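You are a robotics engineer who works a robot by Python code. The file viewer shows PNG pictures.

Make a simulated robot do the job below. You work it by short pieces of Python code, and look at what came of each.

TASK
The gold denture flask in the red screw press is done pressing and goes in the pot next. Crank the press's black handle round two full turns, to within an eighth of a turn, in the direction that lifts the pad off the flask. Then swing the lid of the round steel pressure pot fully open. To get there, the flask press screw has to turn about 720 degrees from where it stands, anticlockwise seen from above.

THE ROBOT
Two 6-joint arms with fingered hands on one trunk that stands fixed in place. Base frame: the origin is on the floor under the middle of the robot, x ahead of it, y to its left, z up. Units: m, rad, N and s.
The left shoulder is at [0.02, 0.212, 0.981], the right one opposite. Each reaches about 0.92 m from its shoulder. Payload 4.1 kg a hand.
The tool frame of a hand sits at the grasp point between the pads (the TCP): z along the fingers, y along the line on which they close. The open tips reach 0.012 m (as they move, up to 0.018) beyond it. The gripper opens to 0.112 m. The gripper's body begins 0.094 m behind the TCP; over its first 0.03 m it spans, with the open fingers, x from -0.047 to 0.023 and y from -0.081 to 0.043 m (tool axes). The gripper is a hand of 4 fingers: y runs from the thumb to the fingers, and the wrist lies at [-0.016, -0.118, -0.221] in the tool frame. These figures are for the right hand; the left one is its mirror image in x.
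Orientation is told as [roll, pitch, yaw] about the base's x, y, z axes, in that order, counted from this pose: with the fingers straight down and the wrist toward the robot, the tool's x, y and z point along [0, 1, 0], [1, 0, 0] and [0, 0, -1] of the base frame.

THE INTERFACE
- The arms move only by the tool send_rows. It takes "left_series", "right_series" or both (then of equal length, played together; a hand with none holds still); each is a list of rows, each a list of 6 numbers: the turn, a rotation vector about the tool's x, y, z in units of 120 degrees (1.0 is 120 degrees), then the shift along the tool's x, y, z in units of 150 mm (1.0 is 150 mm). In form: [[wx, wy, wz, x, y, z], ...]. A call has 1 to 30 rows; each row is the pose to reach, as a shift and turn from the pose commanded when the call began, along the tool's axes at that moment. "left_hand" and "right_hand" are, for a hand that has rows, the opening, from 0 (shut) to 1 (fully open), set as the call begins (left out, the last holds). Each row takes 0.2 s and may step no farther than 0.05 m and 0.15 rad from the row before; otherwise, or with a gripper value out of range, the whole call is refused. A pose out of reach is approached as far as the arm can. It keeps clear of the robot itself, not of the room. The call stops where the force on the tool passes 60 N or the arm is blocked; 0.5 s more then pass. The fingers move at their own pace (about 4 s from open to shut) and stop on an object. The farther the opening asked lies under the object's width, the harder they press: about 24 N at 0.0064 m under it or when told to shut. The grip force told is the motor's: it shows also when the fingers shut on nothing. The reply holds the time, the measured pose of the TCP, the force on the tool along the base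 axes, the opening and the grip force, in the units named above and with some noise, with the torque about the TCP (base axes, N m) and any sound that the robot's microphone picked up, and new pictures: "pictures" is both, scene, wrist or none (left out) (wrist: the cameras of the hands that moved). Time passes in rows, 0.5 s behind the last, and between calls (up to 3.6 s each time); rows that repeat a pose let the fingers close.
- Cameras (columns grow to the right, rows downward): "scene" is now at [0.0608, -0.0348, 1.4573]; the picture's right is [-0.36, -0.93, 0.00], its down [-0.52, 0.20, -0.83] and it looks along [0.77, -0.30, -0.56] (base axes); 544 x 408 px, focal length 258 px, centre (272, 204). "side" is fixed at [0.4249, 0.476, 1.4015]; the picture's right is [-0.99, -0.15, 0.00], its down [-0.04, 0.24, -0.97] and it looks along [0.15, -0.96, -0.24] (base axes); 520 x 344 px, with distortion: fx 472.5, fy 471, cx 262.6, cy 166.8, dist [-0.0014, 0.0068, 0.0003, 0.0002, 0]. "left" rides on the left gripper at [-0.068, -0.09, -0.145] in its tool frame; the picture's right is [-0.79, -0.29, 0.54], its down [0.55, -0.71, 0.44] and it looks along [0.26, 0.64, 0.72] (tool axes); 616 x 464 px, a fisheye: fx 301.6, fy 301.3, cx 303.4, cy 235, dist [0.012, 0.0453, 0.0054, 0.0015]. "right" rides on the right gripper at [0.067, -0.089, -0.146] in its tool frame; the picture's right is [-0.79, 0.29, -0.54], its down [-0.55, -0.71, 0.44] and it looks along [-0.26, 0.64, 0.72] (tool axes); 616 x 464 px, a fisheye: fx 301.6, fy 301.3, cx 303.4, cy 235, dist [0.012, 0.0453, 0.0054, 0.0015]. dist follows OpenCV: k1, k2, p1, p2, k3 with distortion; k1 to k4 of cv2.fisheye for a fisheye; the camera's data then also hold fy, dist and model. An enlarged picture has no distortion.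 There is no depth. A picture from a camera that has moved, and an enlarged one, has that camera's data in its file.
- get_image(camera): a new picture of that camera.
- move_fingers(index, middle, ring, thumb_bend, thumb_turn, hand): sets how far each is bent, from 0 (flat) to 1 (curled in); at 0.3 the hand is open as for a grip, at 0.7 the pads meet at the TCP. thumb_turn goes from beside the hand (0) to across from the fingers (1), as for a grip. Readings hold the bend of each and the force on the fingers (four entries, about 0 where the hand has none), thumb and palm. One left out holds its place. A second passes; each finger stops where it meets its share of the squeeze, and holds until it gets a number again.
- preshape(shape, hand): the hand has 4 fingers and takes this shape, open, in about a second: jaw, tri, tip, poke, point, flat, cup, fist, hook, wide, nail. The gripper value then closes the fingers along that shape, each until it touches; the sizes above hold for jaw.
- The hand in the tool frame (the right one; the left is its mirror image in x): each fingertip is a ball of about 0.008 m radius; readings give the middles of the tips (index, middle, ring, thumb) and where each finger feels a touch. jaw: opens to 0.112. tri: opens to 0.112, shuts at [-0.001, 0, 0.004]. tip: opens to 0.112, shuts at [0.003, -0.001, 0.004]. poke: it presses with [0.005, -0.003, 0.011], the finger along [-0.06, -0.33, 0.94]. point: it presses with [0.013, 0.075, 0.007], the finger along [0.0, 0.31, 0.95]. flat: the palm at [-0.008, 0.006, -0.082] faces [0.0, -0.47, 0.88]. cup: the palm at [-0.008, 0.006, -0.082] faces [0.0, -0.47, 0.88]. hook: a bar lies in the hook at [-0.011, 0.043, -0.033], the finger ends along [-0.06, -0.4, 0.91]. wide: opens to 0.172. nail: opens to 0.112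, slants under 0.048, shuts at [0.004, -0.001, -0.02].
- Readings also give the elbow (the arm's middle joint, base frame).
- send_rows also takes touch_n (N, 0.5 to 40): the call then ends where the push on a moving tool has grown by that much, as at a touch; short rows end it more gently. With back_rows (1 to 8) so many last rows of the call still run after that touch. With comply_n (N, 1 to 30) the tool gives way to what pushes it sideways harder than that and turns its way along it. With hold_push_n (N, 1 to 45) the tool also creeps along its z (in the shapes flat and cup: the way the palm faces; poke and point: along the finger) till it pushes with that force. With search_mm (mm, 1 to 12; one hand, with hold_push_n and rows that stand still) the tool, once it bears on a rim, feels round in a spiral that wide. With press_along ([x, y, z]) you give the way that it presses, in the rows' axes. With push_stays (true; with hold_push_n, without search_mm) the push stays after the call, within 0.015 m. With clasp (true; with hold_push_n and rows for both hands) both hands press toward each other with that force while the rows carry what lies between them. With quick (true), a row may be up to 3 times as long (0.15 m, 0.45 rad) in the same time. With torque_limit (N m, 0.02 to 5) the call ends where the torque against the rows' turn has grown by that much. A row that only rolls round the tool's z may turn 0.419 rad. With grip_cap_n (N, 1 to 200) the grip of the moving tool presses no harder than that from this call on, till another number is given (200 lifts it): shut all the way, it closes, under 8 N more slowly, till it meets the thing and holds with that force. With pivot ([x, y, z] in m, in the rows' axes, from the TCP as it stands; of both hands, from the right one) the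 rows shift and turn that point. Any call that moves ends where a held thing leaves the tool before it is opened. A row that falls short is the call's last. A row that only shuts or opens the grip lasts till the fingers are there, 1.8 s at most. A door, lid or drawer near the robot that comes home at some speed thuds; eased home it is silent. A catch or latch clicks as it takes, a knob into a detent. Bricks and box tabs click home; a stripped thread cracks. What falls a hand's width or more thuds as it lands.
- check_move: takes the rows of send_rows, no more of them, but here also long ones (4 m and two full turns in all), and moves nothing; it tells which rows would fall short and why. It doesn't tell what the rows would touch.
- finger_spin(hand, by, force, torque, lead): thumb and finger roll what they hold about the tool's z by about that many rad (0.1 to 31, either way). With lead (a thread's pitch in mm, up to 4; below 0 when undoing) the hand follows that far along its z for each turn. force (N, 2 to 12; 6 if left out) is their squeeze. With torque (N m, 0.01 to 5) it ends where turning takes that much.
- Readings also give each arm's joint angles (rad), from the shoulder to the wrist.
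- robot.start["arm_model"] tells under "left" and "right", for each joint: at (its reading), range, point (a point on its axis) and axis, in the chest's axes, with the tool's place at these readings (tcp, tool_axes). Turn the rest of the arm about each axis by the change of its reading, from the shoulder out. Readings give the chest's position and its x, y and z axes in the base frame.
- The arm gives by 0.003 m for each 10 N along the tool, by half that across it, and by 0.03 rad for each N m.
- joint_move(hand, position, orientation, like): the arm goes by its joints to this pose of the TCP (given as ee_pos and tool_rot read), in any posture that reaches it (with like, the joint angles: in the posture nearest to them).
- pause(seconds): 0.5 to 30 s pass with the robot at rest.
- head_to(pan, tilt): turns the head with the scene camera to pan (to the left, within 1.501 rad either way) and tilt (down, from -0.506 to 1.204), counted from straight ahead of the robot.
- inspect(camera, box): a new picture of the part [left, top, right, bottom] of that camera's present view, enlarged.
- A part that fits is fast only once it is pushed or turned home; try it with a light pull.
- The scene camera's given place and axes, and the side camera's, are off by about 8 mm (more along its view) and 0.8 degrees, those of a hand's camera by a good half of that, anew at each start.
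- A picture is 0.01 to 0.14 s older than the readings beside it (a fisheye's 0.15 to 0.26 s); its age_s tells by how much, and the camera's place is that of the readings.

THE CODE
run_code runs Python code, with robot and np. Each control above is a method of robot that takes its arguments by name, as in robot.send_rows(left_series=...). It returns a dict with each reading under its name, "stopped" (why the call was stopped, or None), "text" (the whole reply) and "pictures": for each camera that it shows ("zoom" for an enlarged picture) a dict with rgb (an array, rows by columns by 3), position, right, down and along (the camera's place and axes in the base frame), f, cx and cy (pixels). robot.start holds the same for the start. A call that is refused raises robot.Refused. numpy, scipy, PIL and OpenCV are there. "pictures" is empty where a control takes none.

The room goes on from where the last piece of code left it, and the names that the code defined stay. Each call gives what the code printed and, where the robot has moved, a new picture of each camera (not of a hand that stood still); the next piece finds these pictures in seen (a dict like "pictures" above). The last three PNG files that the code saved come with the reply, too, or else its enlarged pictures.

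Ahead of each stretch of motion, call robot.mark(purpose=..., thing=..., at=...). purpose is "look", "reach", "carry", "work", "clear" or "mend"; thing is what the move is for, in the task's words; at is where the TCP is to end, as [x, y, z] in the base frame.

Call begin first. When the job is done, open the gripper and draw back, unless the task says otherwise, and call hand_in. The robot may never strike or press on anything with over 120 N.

Request:
begin()

```text
The code runs in /workdir/runs/start0.
time_s: 0.0
left_ee_pos: [0.3202, -0.0059, 1.2497]
left_tool_rot: [0.001, 0.0, -0.421]
left_contact_force: [0.5, 1.0, 0.1]
left_torque: [0.02, -0.02, -0.03]
left_gripper_width: 0.1116
left_grip_force: 0.1
left_shape: jaw
left_bend: [0.3, 0.3, 0.3, 0.3, 0.97]
left_finger forces: [0.0, 0.1, 0.0, 0.0, 0.0, 0.0]
left_fingertips: [[-0.012, 0.0636, 0.0042], [0.0104, 0.0636, 0.0035], [0.0349, 0.0634, 0.0004], [0.0004, -0.064, 0.0022]]
left_joint angles: [-1.145, 0.122, 0.0, 1.546, -0.567, 1.299, 0.726]
left_elbow: [0.0574, 0.267, 1.3476]
right_ee_pos: [0.236, -0.4126, 1.2504]
right_tool_rot: [-0.001, 0.0, 0.0]
right_contact_force: [-0.1, 0.9, -0.6]
right_torque: [0.0, -0.05, 0.02]
right_gripper_width: 0.1117
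right_grip_force: 0.1
right_shape: jaw
right_bend: [0.3, 0.3, 0.3, 0.3, 0.97]
right_finger forces: [0.0, 0.0, 0.0, 0.0, 0.0, 0.0]
right_fingertips: [[0.0121, 0.0641, 0.0047], [-0.0111, 0.0641, 0.0041], [-0.0339, 0.0643, -0.0003], [-0.0003, -0.0641, 0.0025]]
right_joint angles: [-0.23, -0.463, 0.0, 1.548, -0.419, 1.457, 0.031]
right_elbow: [-0.108, -0.3622, 1.2981]
chest position: [-0.0009, 0.0001, 0.9796]
chest axes: [[1.0, 0.0, 0.0], [0.0, 1.0, 0.0], [0.0, 0.0, 1.0]]
head pan, tilt: [-0.367, 0.593]
at 0 s; pictures: scene, right, left, side
```

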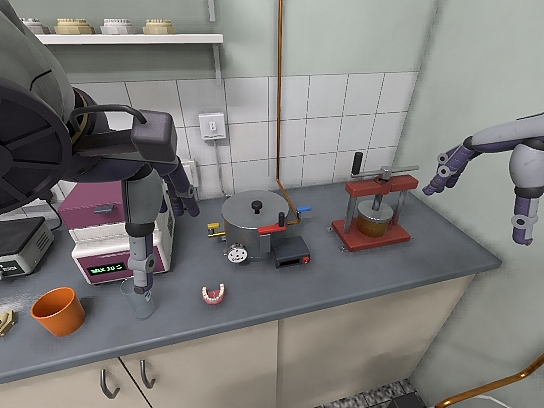

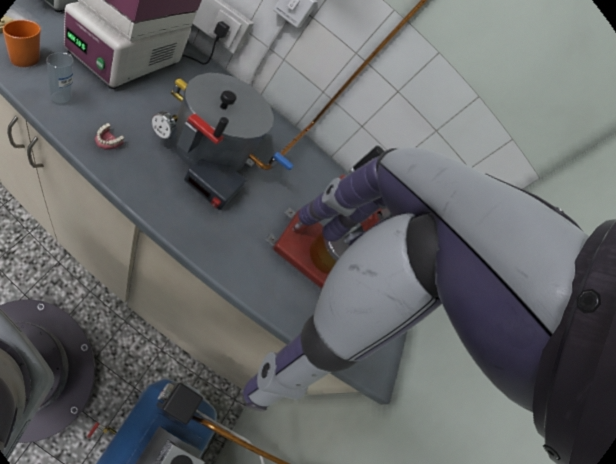

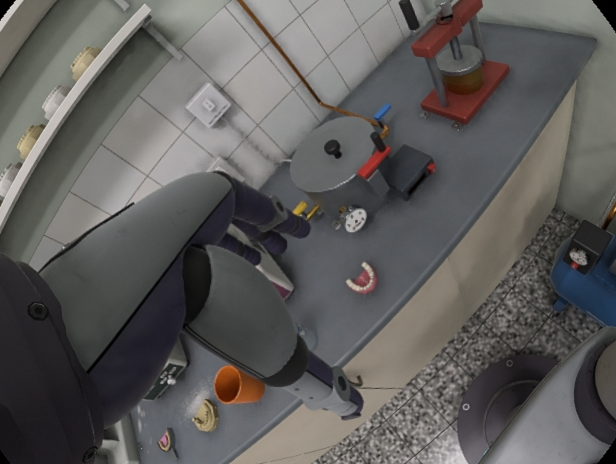

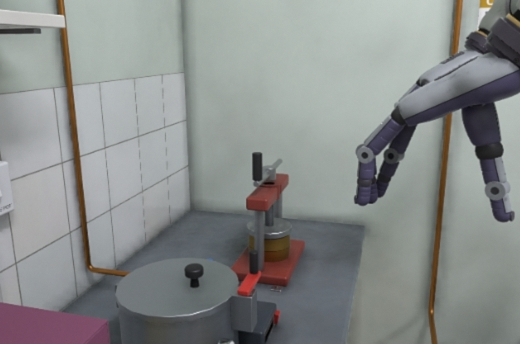

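```python
import json
print(robot.start.keys())
print(json.dumps(robot.start["arm_model"], default=str))
for k,v in robot.start['pictures'].items():
    print(k,{a:b for a,b in v.items() if a!='rgb'})
z1=robot.inspect(camera='scene',box=[195,170,325,280])
z2=robot.inspect(camera='scene',box=[315,140,445,260])
z3=robot.inspect(camera='side',box=[100,215,300,344])
print({a:b for a,b in z1['pictures']['zoom'].items() if a!='rgb'}, z1['pictures']['zoom']['rgb'].shape)
```

```text
dict_keys(['stopped', 'text', 'time_s', 'left_ee_pos', 'left_tool_rot', 'left_contact_force', 'left_torque', 'left_gripper_width', 'left_grip_force', 'left_shape', 'left_bend', 'left_finger forces', 'left_fingertips', 'left_joint angles', 'left_elbow', 'right_ee_pos', 'right_tool_rot', 'right_contact_force', 'right_torque', 'right_gripper_width', 'right_grip_force', 'right_shape', 'right_bend', 'right_finger forces', 'right_fingertips', 'right_joint angles', 'right_elbow', 'chest position', 'chest axes', 'head pan, tilt', 'pictures', 'arm_model'])
{"left": {"at": [-1.14546, 0.12217, 0.0, 1.54706, -0.56793, 1.29835, 0.72658], "range": [[-2.25147, 2.25147], [-1.46608, 2.05949], [0.0, 0.0], [0.03491, 2.56563], [-2.86234, 2.86234], [-2.00713, 2.00713], [-3.00197, 3.00197]], "point": [[0.02, 0.1566, -0.1514], [0.02, 0.2119, 0.0], [0.0256, 0.2383, 0.1084], [0.0536, 0.2674, 0.3683], [0.092, 0.1972, 0.423], [0.2198, 0.0573, 0.4898], [0.2583, 0.0401, 0.4339]], "axis": [[0.0, 0.3429, 0.9394], [0.9109, 0.3877, -0.1415], [0.0, 0.0, 0.0], [0.9109, 0.3877, -0.1415], [-0.4107, 0.8852, -0.2185], [0.7897, 0.4651, 0.4001], [-0.5495, 0.2462, 0.7984]], "slides": [false, false, false, false, false, false, false], "tcp": [0.321, -0.0061, 0.2685], "tool_axes": [[0.4089, 0.9126, 0.0001], [0.9126, -0.4089, 0.0004], [0.0004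, -0.0001, -1.0]]}, "right": {"at": [-0.23056, -0.46181, 0.0, 1.54811, -0.41888, 1.45683, 0.03054], "range": [[-2.25147, 2.25147], [-1.46608, 2.05949], [0.0, 0.0], [0.03491, 2.56563], [-2.86234, 2.86234], [-2.00713, 2.00713], [-3.00197, 3.00197]], "point": [[0.02, -0.1566, -0.1514], [0.02, -0.2119, 0.0], [-0.0284, -0.2569, 0.09], [-0.1098, -0.3604, 0.3178], [-0.0489, -0.3723, 0.3922], [0.1172, -0.429, 0.4901], [0.1593, -0.429, 0.4342]], "axis": [[0.0, 0.3429, -0.9394], [-0.2286, 0.9145, 0.3338], [0.0, 0.0, 0.0], [-0.2286, 0.9145, 0.3338], [0.8615, 0.0303, 0.5068], [-0.0244, 0.9995, -0.0184], [0.6018, 0.0, -0.7987]], "slides": [false, false, false, false, false, false, false], "tcp": [0.2354, -0.4125, 0.2688], "tool_axes": [[0.0, 1.0, 0.0], [1.0, 0.0, 0.0], [0.0, 0.0, -1.0]]}}
scene {'position': array([ 0.0608, -0.0348,  1.4573]), 'right': array([-0.3576, -0.9339,  0.    ]), 'down': array([-0.5219,  0.1998, -0.8293]), 'along': array([ 0.7745, -0.2965, -0.5588]), 'f': 258.3, 'cx': 272.0, 'cy': 204.0, 'age_s': 0.109}
right {'position': array([ 0.1461, -0.3447,  1.3955]), 'right': array([ 0.2877, -0.792 ,  0.5385]), 'down': array([-0.7105, -0.5536, -0.4345]), 'along': array([ 0.6422, -0.2575, -0.722 ]), 'f': 301.6, 'cx': 303.4, 'cy': 235.0, 'fy': 301.3, 'dist': array([0.012 , 0.0453, 0.0054, 0.0015]), 'model': 'fisheye', 'age_s': 0.203}
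left {'position': array([ 0.2106, -0.0321,  1.3949]), 'right': array([-0.5848, -0.6074, -0.5378]), 'down': array([-0.4227,  0.7939, -0.4369]), 'along': array([ 0.6924, -0.0281, -0.721 ]), 'f': 301.6, 'cx': 303.4, 'cy': 235.0, 'fy': 301.3, 'dist': array([0.012 , 0.0453, 0.0054, 0.0015]), 'model': 'fisheye', 'age_s': 0.172}
side {'position': array([0.4249, 0.476 , 1.4015]), 'right': array([-0.9885, -0.1513,  0.    ]), 'down': array([-0.0365,  0.2381, -0.9706]), 'along': array([ 0.1469, -0.9594, -0.2409]), 'f': 472.5, 'cx': 262.6, 'cy': 166.8, 'fy': 471.0, 'dist': array([-0.0014,  0.0068,  0.0003,  0.0002,  0.    ]), 'model': 'radial', 'age_s': 0.105}
{'position': array([ 0.0608, -0.0348,  1.4573]), 'right': array([-0.3576, -0.9339,  0.    ]), 'down': array([-0.5219,  0.1998, -0.8293]), 'along': array([ 0.7745, -0.2965, -0.5588]), 'f': 957.9, 'cx': 316.5, 'cy': 126.1, 'age_s': 0.109} (408, 544, 3)
at 0 s; pictures: 002_zoom.png, 003_zoom.png, 004_zoom.png
```

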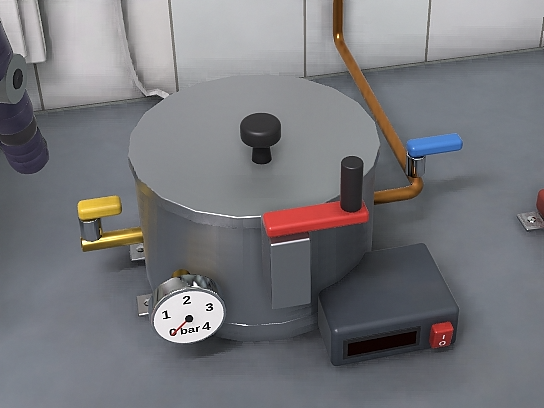

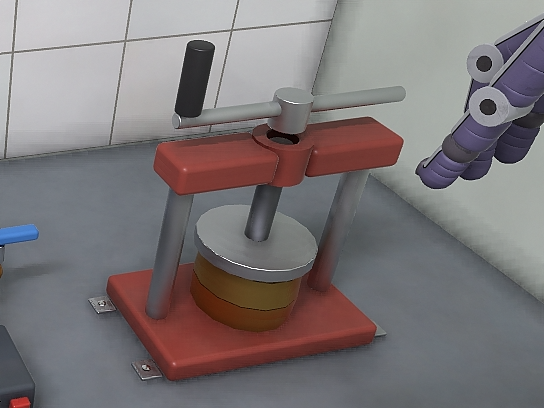

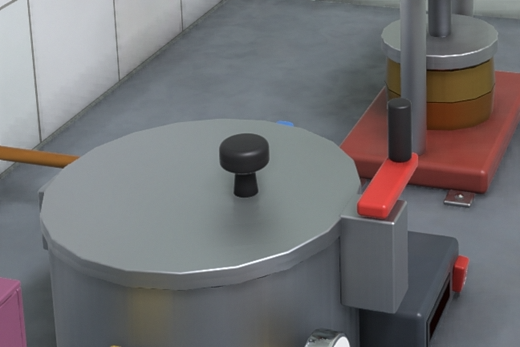

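```python
from PIL import Image
import cv2
def save(p,name,scale=1):
    im=Image.fromarray(p['rgb'])
    if scale!=1: im=im.resize((int(im.width*scale),int(im.height*scale)),Image.LANCZOS)
    im.save(name)
def zoom(cam,box):
    return robot.inspect(camera=cam,box=box)['pictures']['zoom']
za=zoom('left',[275,95,455,245]); save(za,'a.png',1.6)
zb=zoom('right',[140,60,310,215]); save(zb,'b.png',1.6)
zc=zoom('side',[215,140,325,300]); save(zc,'c.png',2)
print(za['rgb'].shape,zb['rgb'].shape,zc['rgb'].shape)
```

```text
(616, 616, 3) (616, 616, 3) (347, 520, 3)
at 0 s; pictures: a.png, b.png, c.png
```

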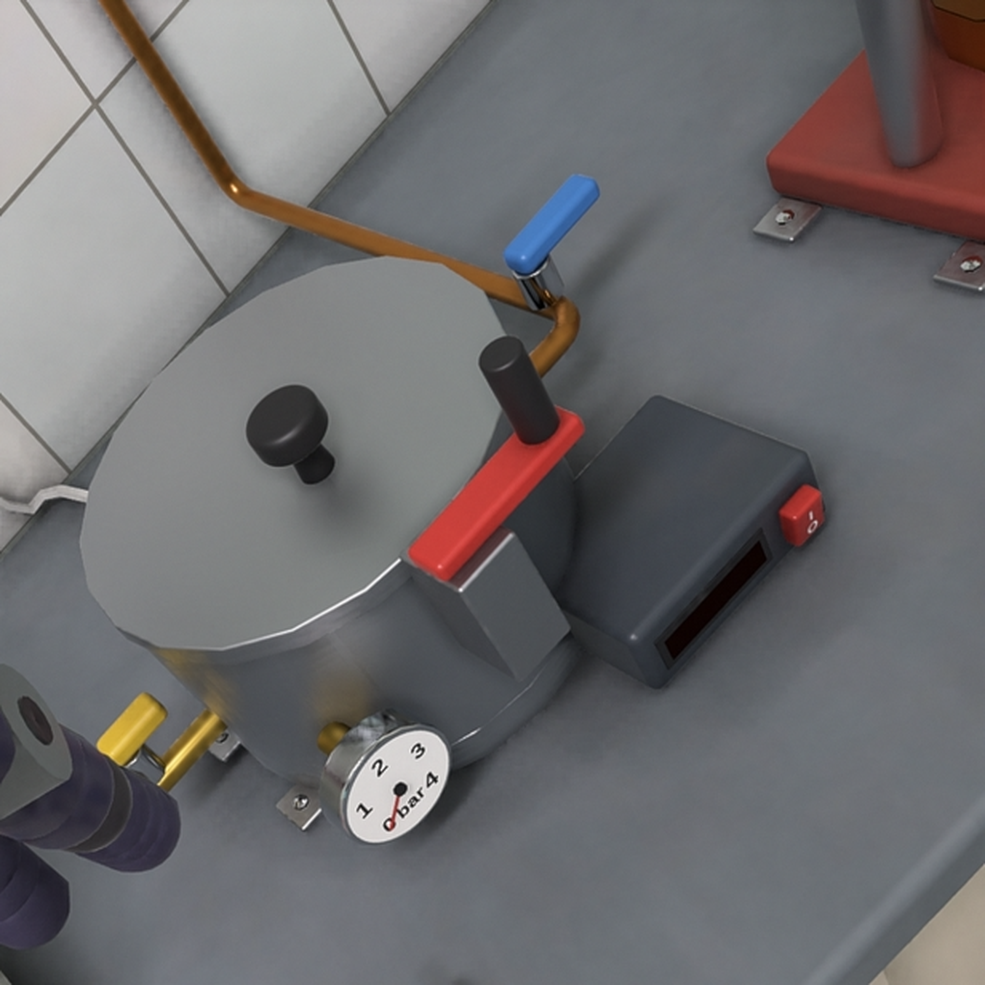

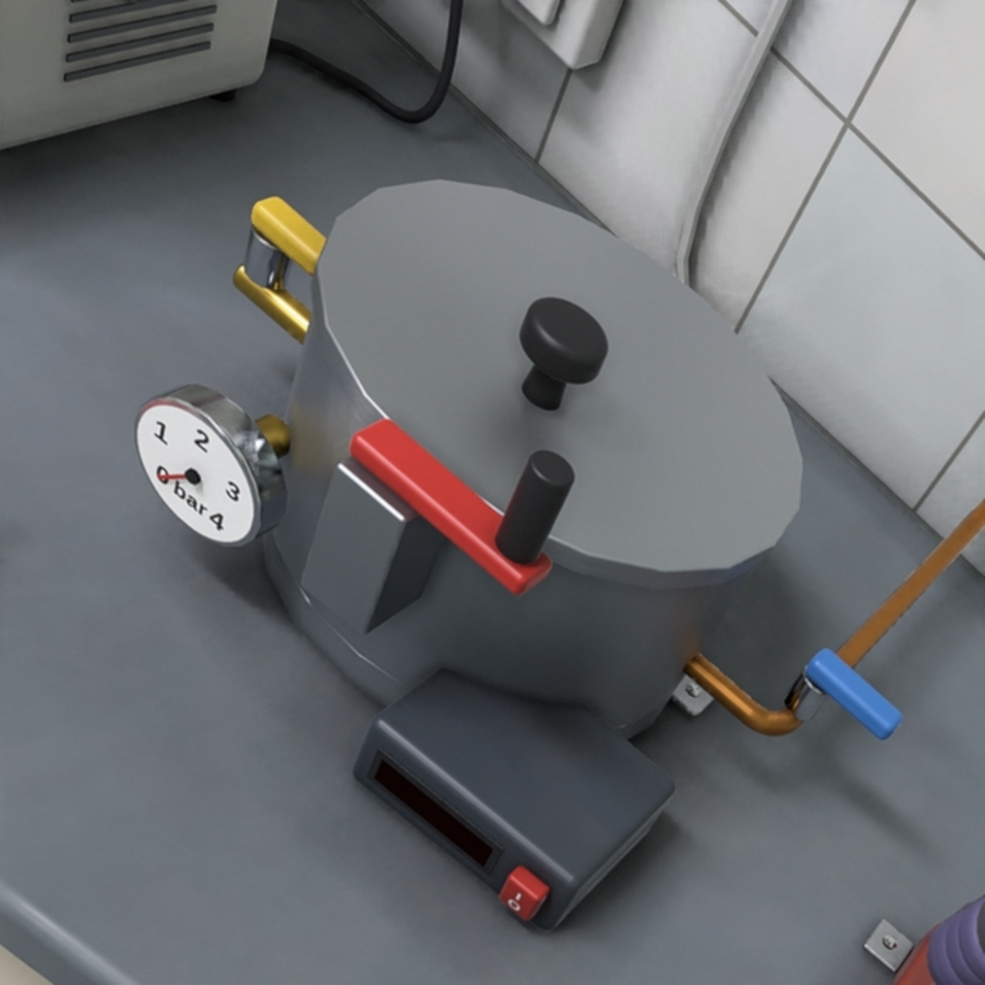

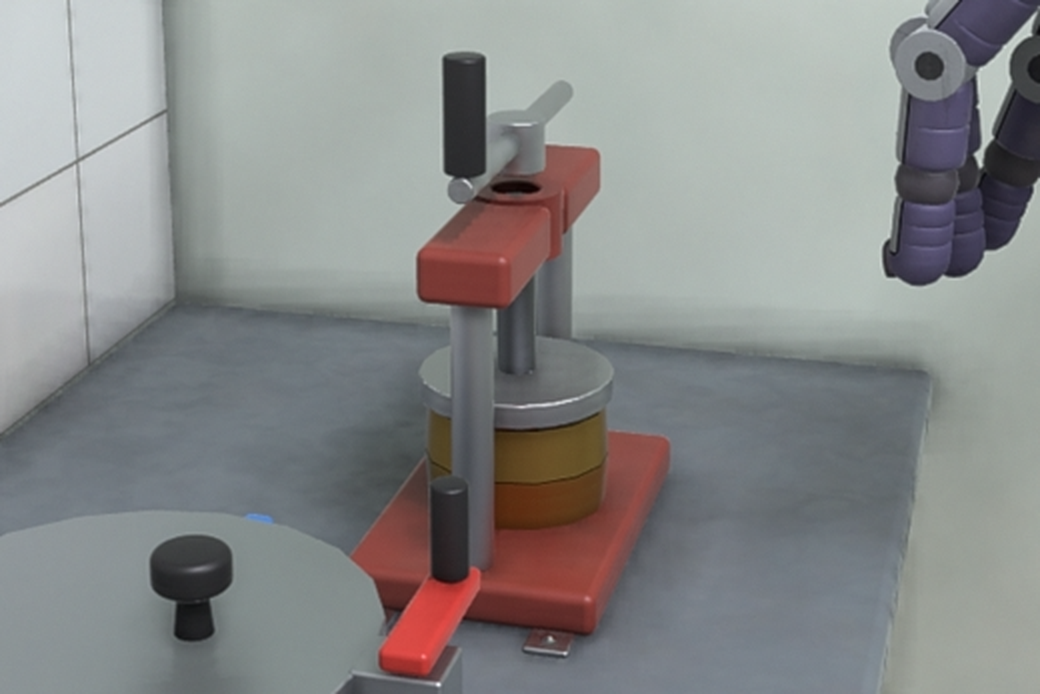

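```python
zd=zoom('left',[385,0,525,130]); save(zd,'a.png',1.6)
ze=zoom('scene',[335,140,430,212]); save(ze,'b.png',2)
zf=zoom('side',[235,145,305,215]); save(zf,'c.png',2)
print(zd['rgb'].shape,ze['rgb'].shape,zf['rgb'].shape)
```

```text
(616, 616, 3) (408, 544, 3) (347, 520, 3)
at 0 s; pictures: a.png, b.png, c.png
```

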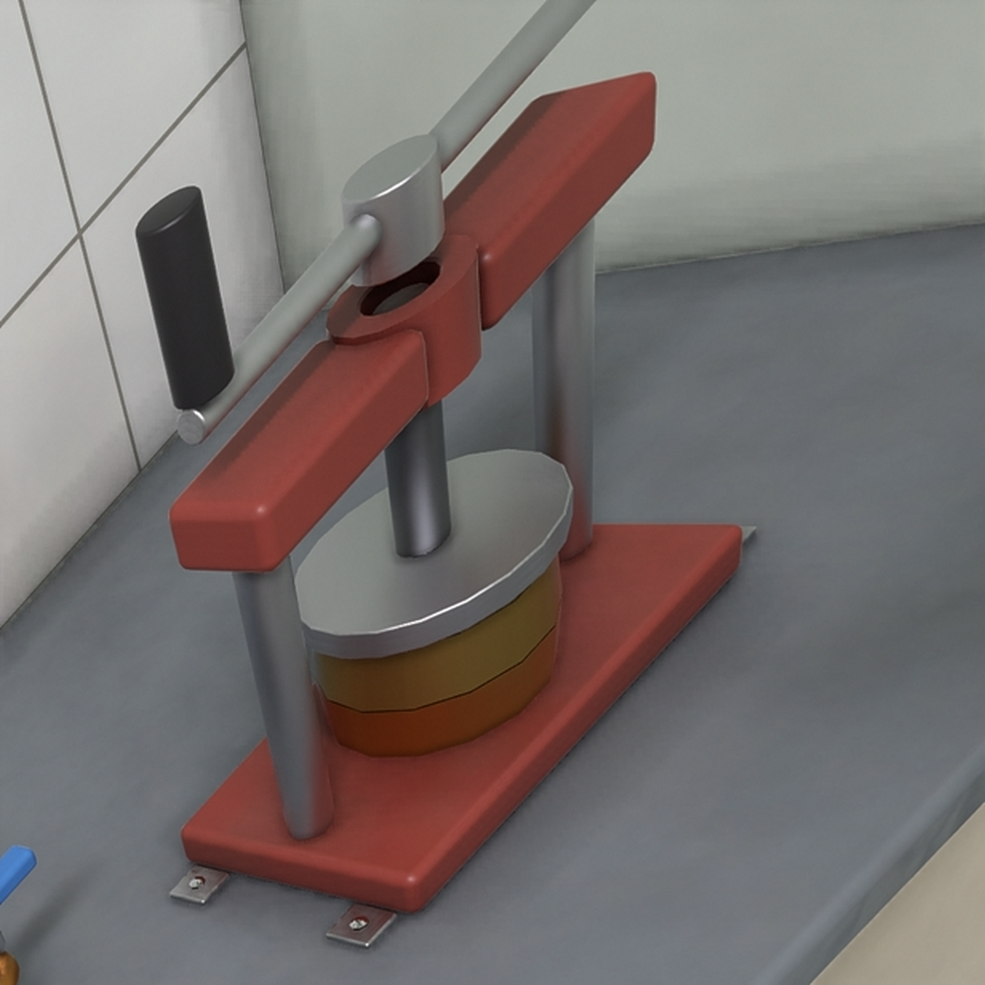

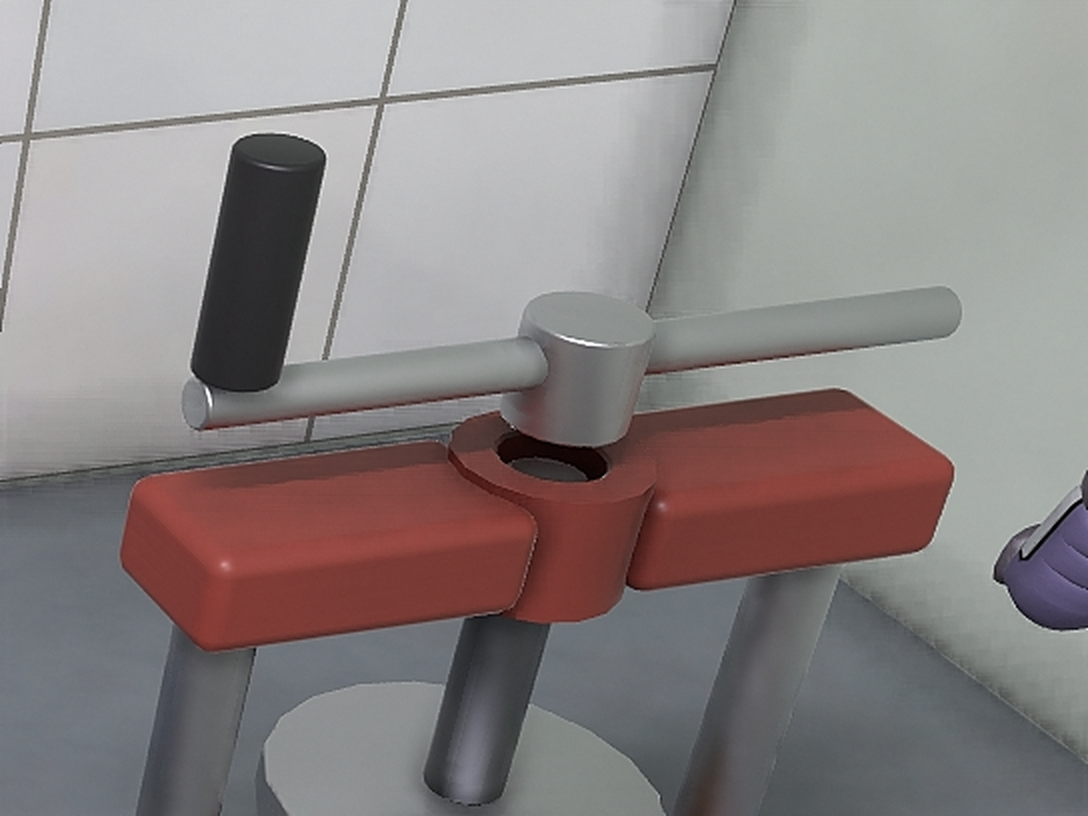

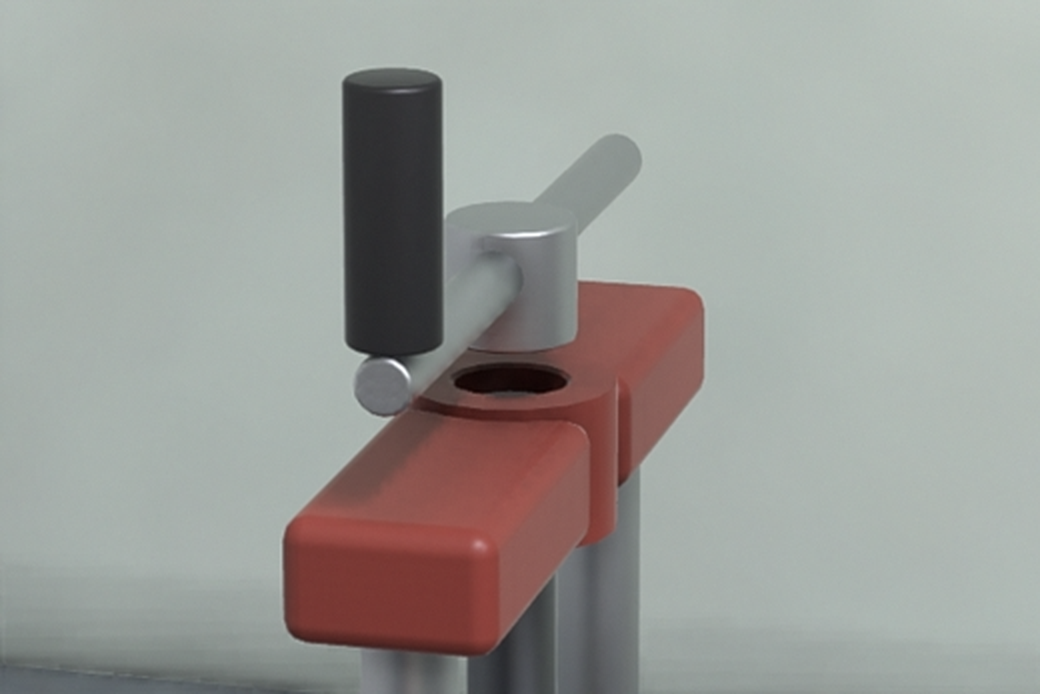

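```python
from scipy.spatial.transform import Rotation as Rot
from scipy.optimize import least_squares
np.set_printoptions(precision=4,suppress=True,linewidth=160)
Z1=z1['pictures']['zoom'];Z2=z2['pictures']['zoom'];Z3=z3['pictures']['zoom']
def ray(p,u,v,s=1):
    u=(u+0.5)/s-0.5; v=(v+0.5)/s-0.5
    x=(u-p['cx'])/p['f']; y=(v-p['cy'])/p.get('fy',p['f'])
    if p.get('model')=='fisheye':
        K=np.array([[p['f'],0,p['cx']],[0,p['fy'],p['cy']],[0,0,1]])
        x,y=cv2.fisheye.undistortPoints(np.array([[[u,v]]],float),K,np.array(p['dist'])).ravel()
    d=np.array(p['along'])+x*np.array(p['right'])+y*np.array(p['down'])
    return np.array(p['position'],float),d/np.linalg.norm(d)
def tri(rs):
    A=np.zeros((3,3));b=np.zeros(3)
    for o,d in rs:
        M=np.eye(3)-np.outer(d,d);A+=M;b+=M@o
    X=np.linalg.solve(A,b)
    return X,[round(float(np.linalg.norm(np.cross(X-o,d)))*1000,1) for o,d in rs]
obs={
'h_top':[('scene',ray(ze,279,152,2)),('side',ray(zf,392.5,79,2)),('left',ray(zd,169,210,1.6))],
'hub_top':[('scene',ray(ze,588,318,2)),('side',ray(zf,511,218,2)),('left',ray(zd,391,168,1.6))],
'bar_near':[('scene',ray(ze,197,404,2)),('side',ray(zf,382,387,2)),('left',ray(zd,191,427,1.6))],
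'bar_far':[('scene',ray(ze,947,311,2)),('side',ray(zf,617,160,2))],
'scr1':[('scene',ray(Z2,101.5,303)),('left',ray(zd,196,883,1.6)),('left',ray(za,785,217,1.6)),('right',ray(zb,889,942,1.6))],
'scr2':[('scene',ray(Z2,146.5,367.5)),('left',ray(zd,358,923,1.6)),('left',ray(za,971,264,1.6)),('side',ray(zc,549,639,2))],
'knob':[('scene',ray(Z1,260.5,125)),('side',ray(Z3,244,143)),('side',ray(zc,191,552,2)),('left',ray(za,285,415,1.6)),('right',ray(zb,566,329,1.6))],
'latch_top':[('scene',ray(Z1,352,162)),('side',ray(Z3,398.5,102.5)),('side',ray(zc,449,484,2)),('left',ray(za,501,355,1.6)),('right',ray(zb,551,468,1.6))],
'gauge':[('scene',ray(Z1,189,318.5)),('left',ray(za,400,790,1.6)),('right',ray(zb,192,476,1.6))],
'pscr':[('scene',ray(Z1,146,303)),('left',ray(za,301,802,1.6))],
'switchO':[('scene',ray(Z1,442,344)),('left',ray(za,813,527,1.6)),('right',ray(zb,514,905,1.6))],
}
for k,v in obs.items(): print(k,*tri([r for c,r in v]))
def BA(obs,extra=None):
    cams=sorted({c for v in obs.values() for c,r in v}); names=list(obs)
    x0=np.concatenate([np.zeros(6*len(cams))]+[tri([r for c,r in obs[n]])[0] for n in names])
    def res(x):
        out=[]
        C={c:x[6*i:6*i+6] for i,c in enumerate(cams)}
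        P={n:x[6*len(cams)+3*i:6*len(cams)+3*i+3] for i,n in enumerate(names)}
        for c in cams:
            s=1 if c in('scene','side') else 0.55
            out+=list(C[c][:3]/(0.005*s))+list(C[c][3:]/(0.008*s))
        for n in names:
            for c,(o,d) in obs[n]:
                oo=o+C[c][:3]; dd=Rot.from_rotvec(C[c][3:]).apply(d)
                w=P[n]-oo; out+=list(np.cross(w/np.linalg.norm(w),dd)/0.0008)
        if extra: out+=list(extra(P))
        return np.array(out)
    r=least_squares(res,x0); x=r.x
    cov=np.linalg.inv(r.jac.T@r.jac); sd=np.sqrt(np.diag(cov))
    C={c:x[6*i:6*i+6] for i,c in enumerate(cams)}
    P={n:x[6*len(cams)+3*i:6*len(cams)+3*i+3] for i,n in enumerate(names)}
    print('cost',r.cost)
    for c in C: print(c,C[c])
    for i,n in enumerate(names): print(n,P[n],sd[6*len(cams)+3*i:6*len(cams)+3*i+3])
    return C,P
C,P=BA(obs,lambda P:[(P['scr1'][2]-P['scr2'][2])/0.0005,(P['scr1'][2]-P['pscr'][2])/0.0005,(P['bar_near'][2]-P['bar_far'][2])/0.001])
```

```text
h_top [ 0.5805 -0.4845  1.1832] [2.3, 7.5, 9.1]
hub_top [ 0.5675 -0.5804  1.1295] [2.1, 7.8, 9.3]
bar_near [ 0.5811 -0.4748  1.1181] [1.9, 7.1, 8.6]
bar_far [ 0.5576 -0.6892  1.1222] [3.5, 3.5]
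scr1 [ 0.6315 -0.4716  0.8827] [5.9, 4.9, 5.4, 5.5]
scr2 [ 0.5303 -0.4529  0.8923] [3.1, 5.3, 5.7, 8.0]
knob [ 0.6434 -0.2162  1.0474] [4.0, 5.1, 4.8, 10.8, 1.1]
latch_top [ 0.5499 -0.2521  1.0662] [3.6, 4.6, 4.3, 10.1, 2.1]
gauge [ 0.5673 -0.1311  0.9388] [5.0, 7.0, 3.2]
pscr [ 0.569  -0.0998  0.97  ] [1.1, 1.1]
switchO [ 0.5157 -0.3179  0.8931] [4.2, 6.6, 3.5]
cost 14.112078373430293
left [ 0.0024  0.0006  0.0059 -0.0004 -0.002   0.0002]
right [-0.0006 -0.0004 -0.0021 -0.0004  0.0022 -0.0011]
scene [-0.0029 -0.0003 -0.0059 -0.0054 -0.0014 -0.0025]
side [-0.0031 -0.0003 -0.0065  0.0037 -0.0011  0.0028]
h_top [ 0.585  -0.4922  1.1783] [0.0045 0.0046 0.0032]
hub_top [ 0.573  -0.5915  1.123 ] [0.0047 0.0058 0.0038]
bar_near [ 0.5867 -0.4836  1.1117] [0.0045 0.0046 0.0037]
bar_far [ 0.5612 -0.7038  1.1113] [0.005  0.0071 0.004 ]
scr1 [ 0.6356 -0.476   0.8805] [0.0049 0.0043 0.0053]
scr2 [ 0.5386 -0.4644  0.8806] [0.0041 0.0042 0.0053]
knob [ 0.6457 -0.2178  1.0414] [0.0041 0.0026 0.0036]
latch_top [ 0.5522 -0.2541  1.0598] [0.0035 0.0026 0.0034]
gauge [ 0.5701 -0.1329  0.9348] [0.004  0.0024 0.0045]
pscr [ 0.6543 -0.1155  0.8806] [0.005  0.0025 0.0053]
switchO [ 0.5172 -0.3208  0.8904] [0.0037 0.0031 0.0048]
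at 0 s; pictures: none, as the robot has not moved
```

```python
zg=zoom('side',[340,20,520,230]); save(zg,'a.png',2.2)
zh=zoom('scene',[410,100,544,250]); save(zh,'b.png',2)
zi=zoom('scene',[60,90,240,320]); save(zi,'c.png',2)
AM=robot.start['arm_model']; CH=np.array(robot.start['chest position'])
def FK(q,h='right',full=False):
    m=AM[h]; R=np.eye(3); t=np.zeros(3); pts=[]
    for i in range(7):
        p=np.array(m['point'][i]); a=np.array(m['axis'][i])
        pts.append(R@p+t+CH)
        if np.linalg.norm(a)<0.5: continue
        Ri=Rot.from_rotvec(a/np.linalg.norm(a)*(q[i]-m['at'][i])).as_matrix()
        t=R@(p-Ri@p)+t; R=R@Ri
    pos=R@np.array(m['tcp'])+t+CH; Rt=R@np.array(m['tool_axes']).T
    return (pos,Rt,pts) if full else (pos,Rt)
def IK(pos,Rt,q0,h='right'):
    idx=[0,1,3,4,5,6]; rg=np.array(AM[h]['range'])[idx]
    def f(x):
        q=np.zeros(7);q[idx]=x;p,R=FK(q,h)
        return np.r_[p-pos,0.2*Rot.from_matrix(R@Rt.T).as_rotvec()]
    r=least_squares(f,np.clip(np.array(q0)[idx],rg[:,0]+1e-4,rg[:,1]-1e-4),bounds=(rg[:,0],rg[:,1]))
    q=np.zeros(7);q[idx]=r.x
    return q,np.linalg.norm(r.fun)
R0=np.array([[0,1,0],[1,0,0],[0,0,-1.]]).T
def rpy2R(rpy): return Rot.from_euler('xyz',rpy).as_matrix()@R0
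print(FK(robot.start['right_joint angles']),rpy2R(robot.start['left_tool_rot']),FK(robot.start['left_joint angles'],'left'))
def cray(cam,p,u,v,s=1):
    o,d=ray(p,u,v,s); return o+C[cam][:3],Rot.from_rotvec(C[cam][3:]).apply(d)
def onplane(r,ax,val):
    o,d=r; return o+d*(val-o[ax])/d[ax]
S0=robot.start['pictures']
print('corner',onplane(cray('side',zc,175,302,2),2,0.877),onplane(cray('side',zc,930,372,2),2,0.877))
print('back',onplane(cray('scene',Z1,60,106),2,0.877),onplane(cray('scene',Z1,500,55),2,0.877))
print('front',onplane(cray('scene',S0['scene'],278,313),2,0.877),onplane(cray('scene',S0['scene'],500,262),2,0.877))
```

```text
(array([ 0.234 , -0.4127,  1.2486]), array([[ 0.0014,  1.    ,  0.0008],
       [ 1.    , -0.0014,  0.0005],
       [ 0.0005,  0.0008, -1.    ]])) [[ 0.4087  0.9127  0.0004]
 [ 0.9127 -0.4087  0.0009]
 [ 0.001   0.     -1.    ]] (array([ 0.3201, -0.0058,  1.2483]), array([[ 0.4087,  0.9127, -0.0003],
       [ 0.9127, -0.4087, -0.0008],
       [-0.0008,  0.0001, -1.    ]]))
corner [ 0.8869 -0.9472  0.877 ] [ 0.325  -0.8845  0.877 ]
back [ 0.9961 -0.0944  0.877 ] [ 0.924  -0.6109  0.877 ]
front [ 0.4042 -0.1873  0.877 ] [ 0.3223 -0.8756  0.877 ]
at 0 s; pictures: a.png, b.png, c.png
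```

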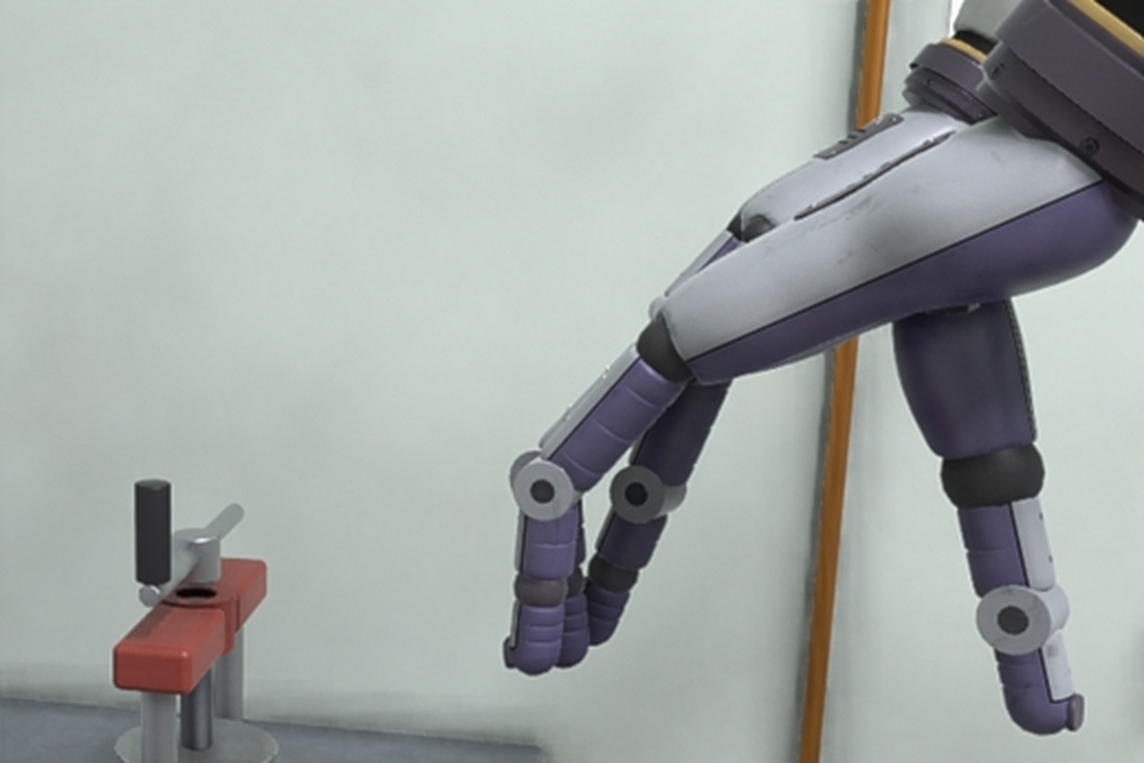

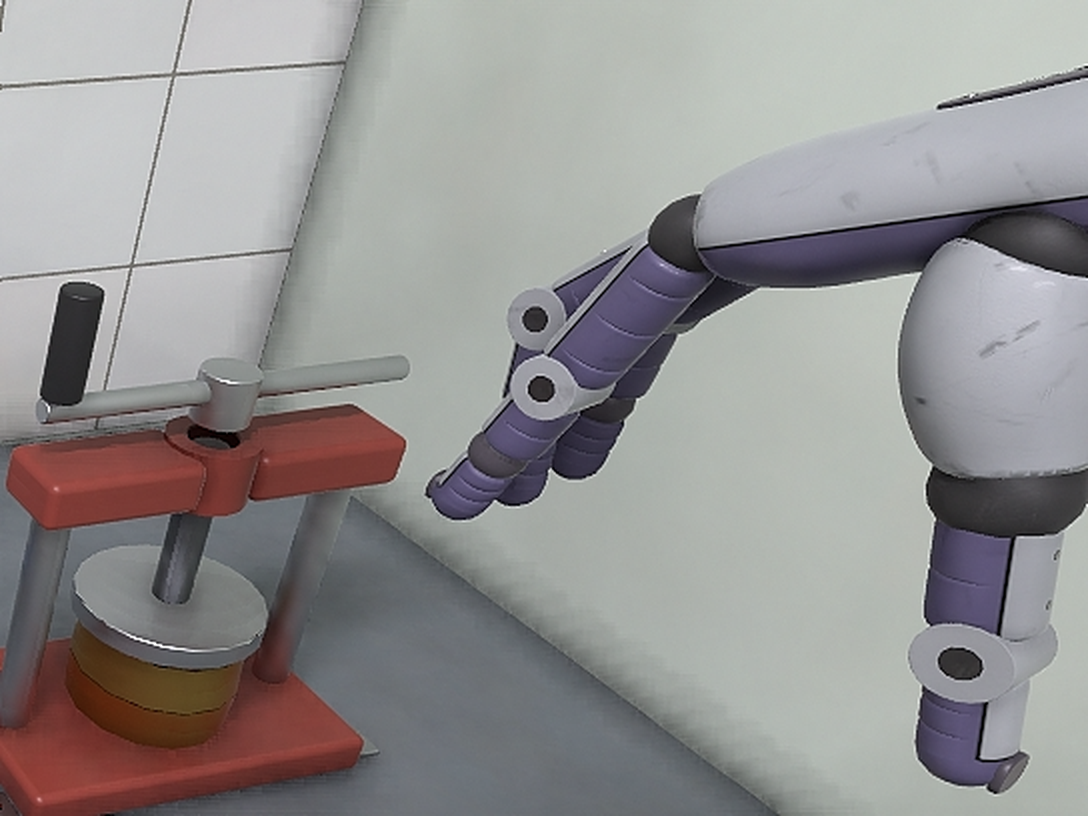

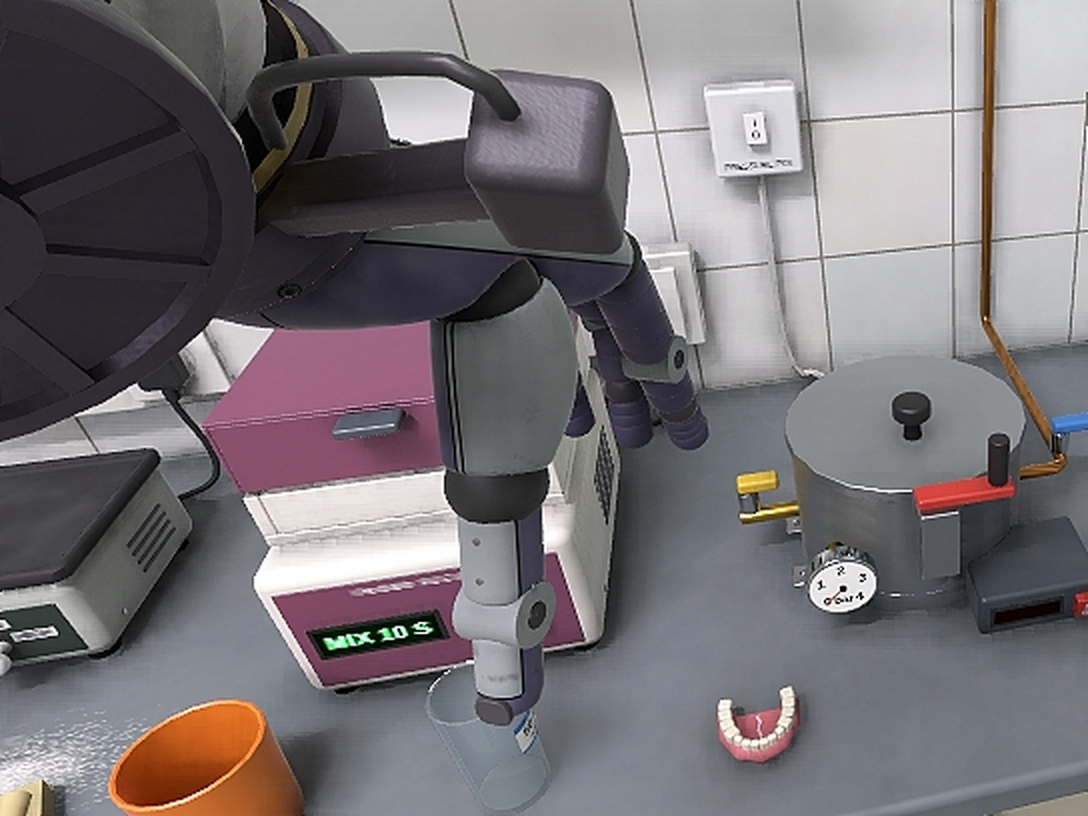

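```python
Rr=rpy2R(robot.start['right_tool_rot']); pr=np.array(robot.start['right_ee_pos'])
for n,a,b in [('MCP',(672,349),(685,235)),('PIPdisc',(542,491),(541,388)),('DIP',(541,588),(495,455)),('tip',(534,650),(459,495)),('thMCP',(993,475),(993,497)),('thIPdisc',(1013,620),(960,663)),('thtip',(1040,703),(962,748))]:
    X,e=tri([cray('side',zg,*a,2.2),cray('scene',zh,*b,2)])
    print(n,Rr.T@(X-pr),e)
# lid
kb,e=tri([cray('scene',Z1,261,157),cray('side',Z3,246,192),cray('left',za,315,467,1.6),cray('right',zb,541,393,1.6)]);print('knob base',kb,e)
zl=kb[2]
pts=[onplane(cray('left',za,u,v,1.6),2,zl) for u,v in [(80,541),(88,592),(118,627),(165,648),(226,649),(297,629),(368,590),(502,410),(483,291),(443,265),(385,257),(320,268),(255,298),(108,440)]]
pts+=[onplane(cray('right',zb,u,v,1.6),2,zl) for u,v in [(441,180),(380,189),(337,216),(316,265),(326,324),(366,392),(568,545),(656,567),(729,568),(778,544),(802,494),(801,446),(769,378),(520,194)]]
pts+=[onplane(cray('scene',Z1,u,v),2,zl) for u,v in [(129,141),(132,163),(143,184),(166,202),(197,214),(236,218),(379,148),(375,123),(250,75)]]
pts=np.array(pts)
r=least_squares(lambda x:np.hypot(pts[:,0]-x[0],pts[:,1]-x[1])-x[2],[0.65,-0.2,0.1]);print('lid',r.x,np.round(r.fun*1000,1))
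zj=zoom('side',[105,265,165,325]); save(zj,'a.png',2)
zk=zoom('side',[170,245,270,315]); save(zk,'b.png',2)
zm=zoom('scene',[220,180,300,240]); save(zm,'c.png',2)
```

```text
MCP [-0.0509  0.0691 -0.0366] [20.5, 20.5]
PIPdisc [-0.1147  0.131   0.0554] [22.7, 22.7]
DIP [-0.11    0.1336  0.0996] [36.2, 36.2]
tip [-0.1063  0.1387  0.1289] [44.2, 44.2]
thMCP [ 0.0349 -0.0623 -0.0136] [43.9, 43.9]
thIPdisc [ 0.0268 -0.0731  0.0437] [60.5, 60.5]
thtip [ 0.0292 -0.0837  0.0729] [71.9, 71.9]
knob base [ 0.6471 -0.2174  1.0091] [0.8, 1.9, 1.1, 0.5]
lid [ 0.6753 -0.2212  0.1018] [ 0.8  1.7  0.8  0.8  0.5  0.4  0.6 -0.9 -0.8 -0.9 -1.  -0.4 -1.   2.  -1.5 -1.7 -1.1 -0.5 -0.8 -1.9 -1.  -1.1  1.3  2.   1.1  1.7 -0.2 -1.8 -0.4 -1.5  0.5
  1.9  2.6  0.7 -0.2  0.3 -0.8]
at 0 s; pictures: a.png, b.png, c.png
```

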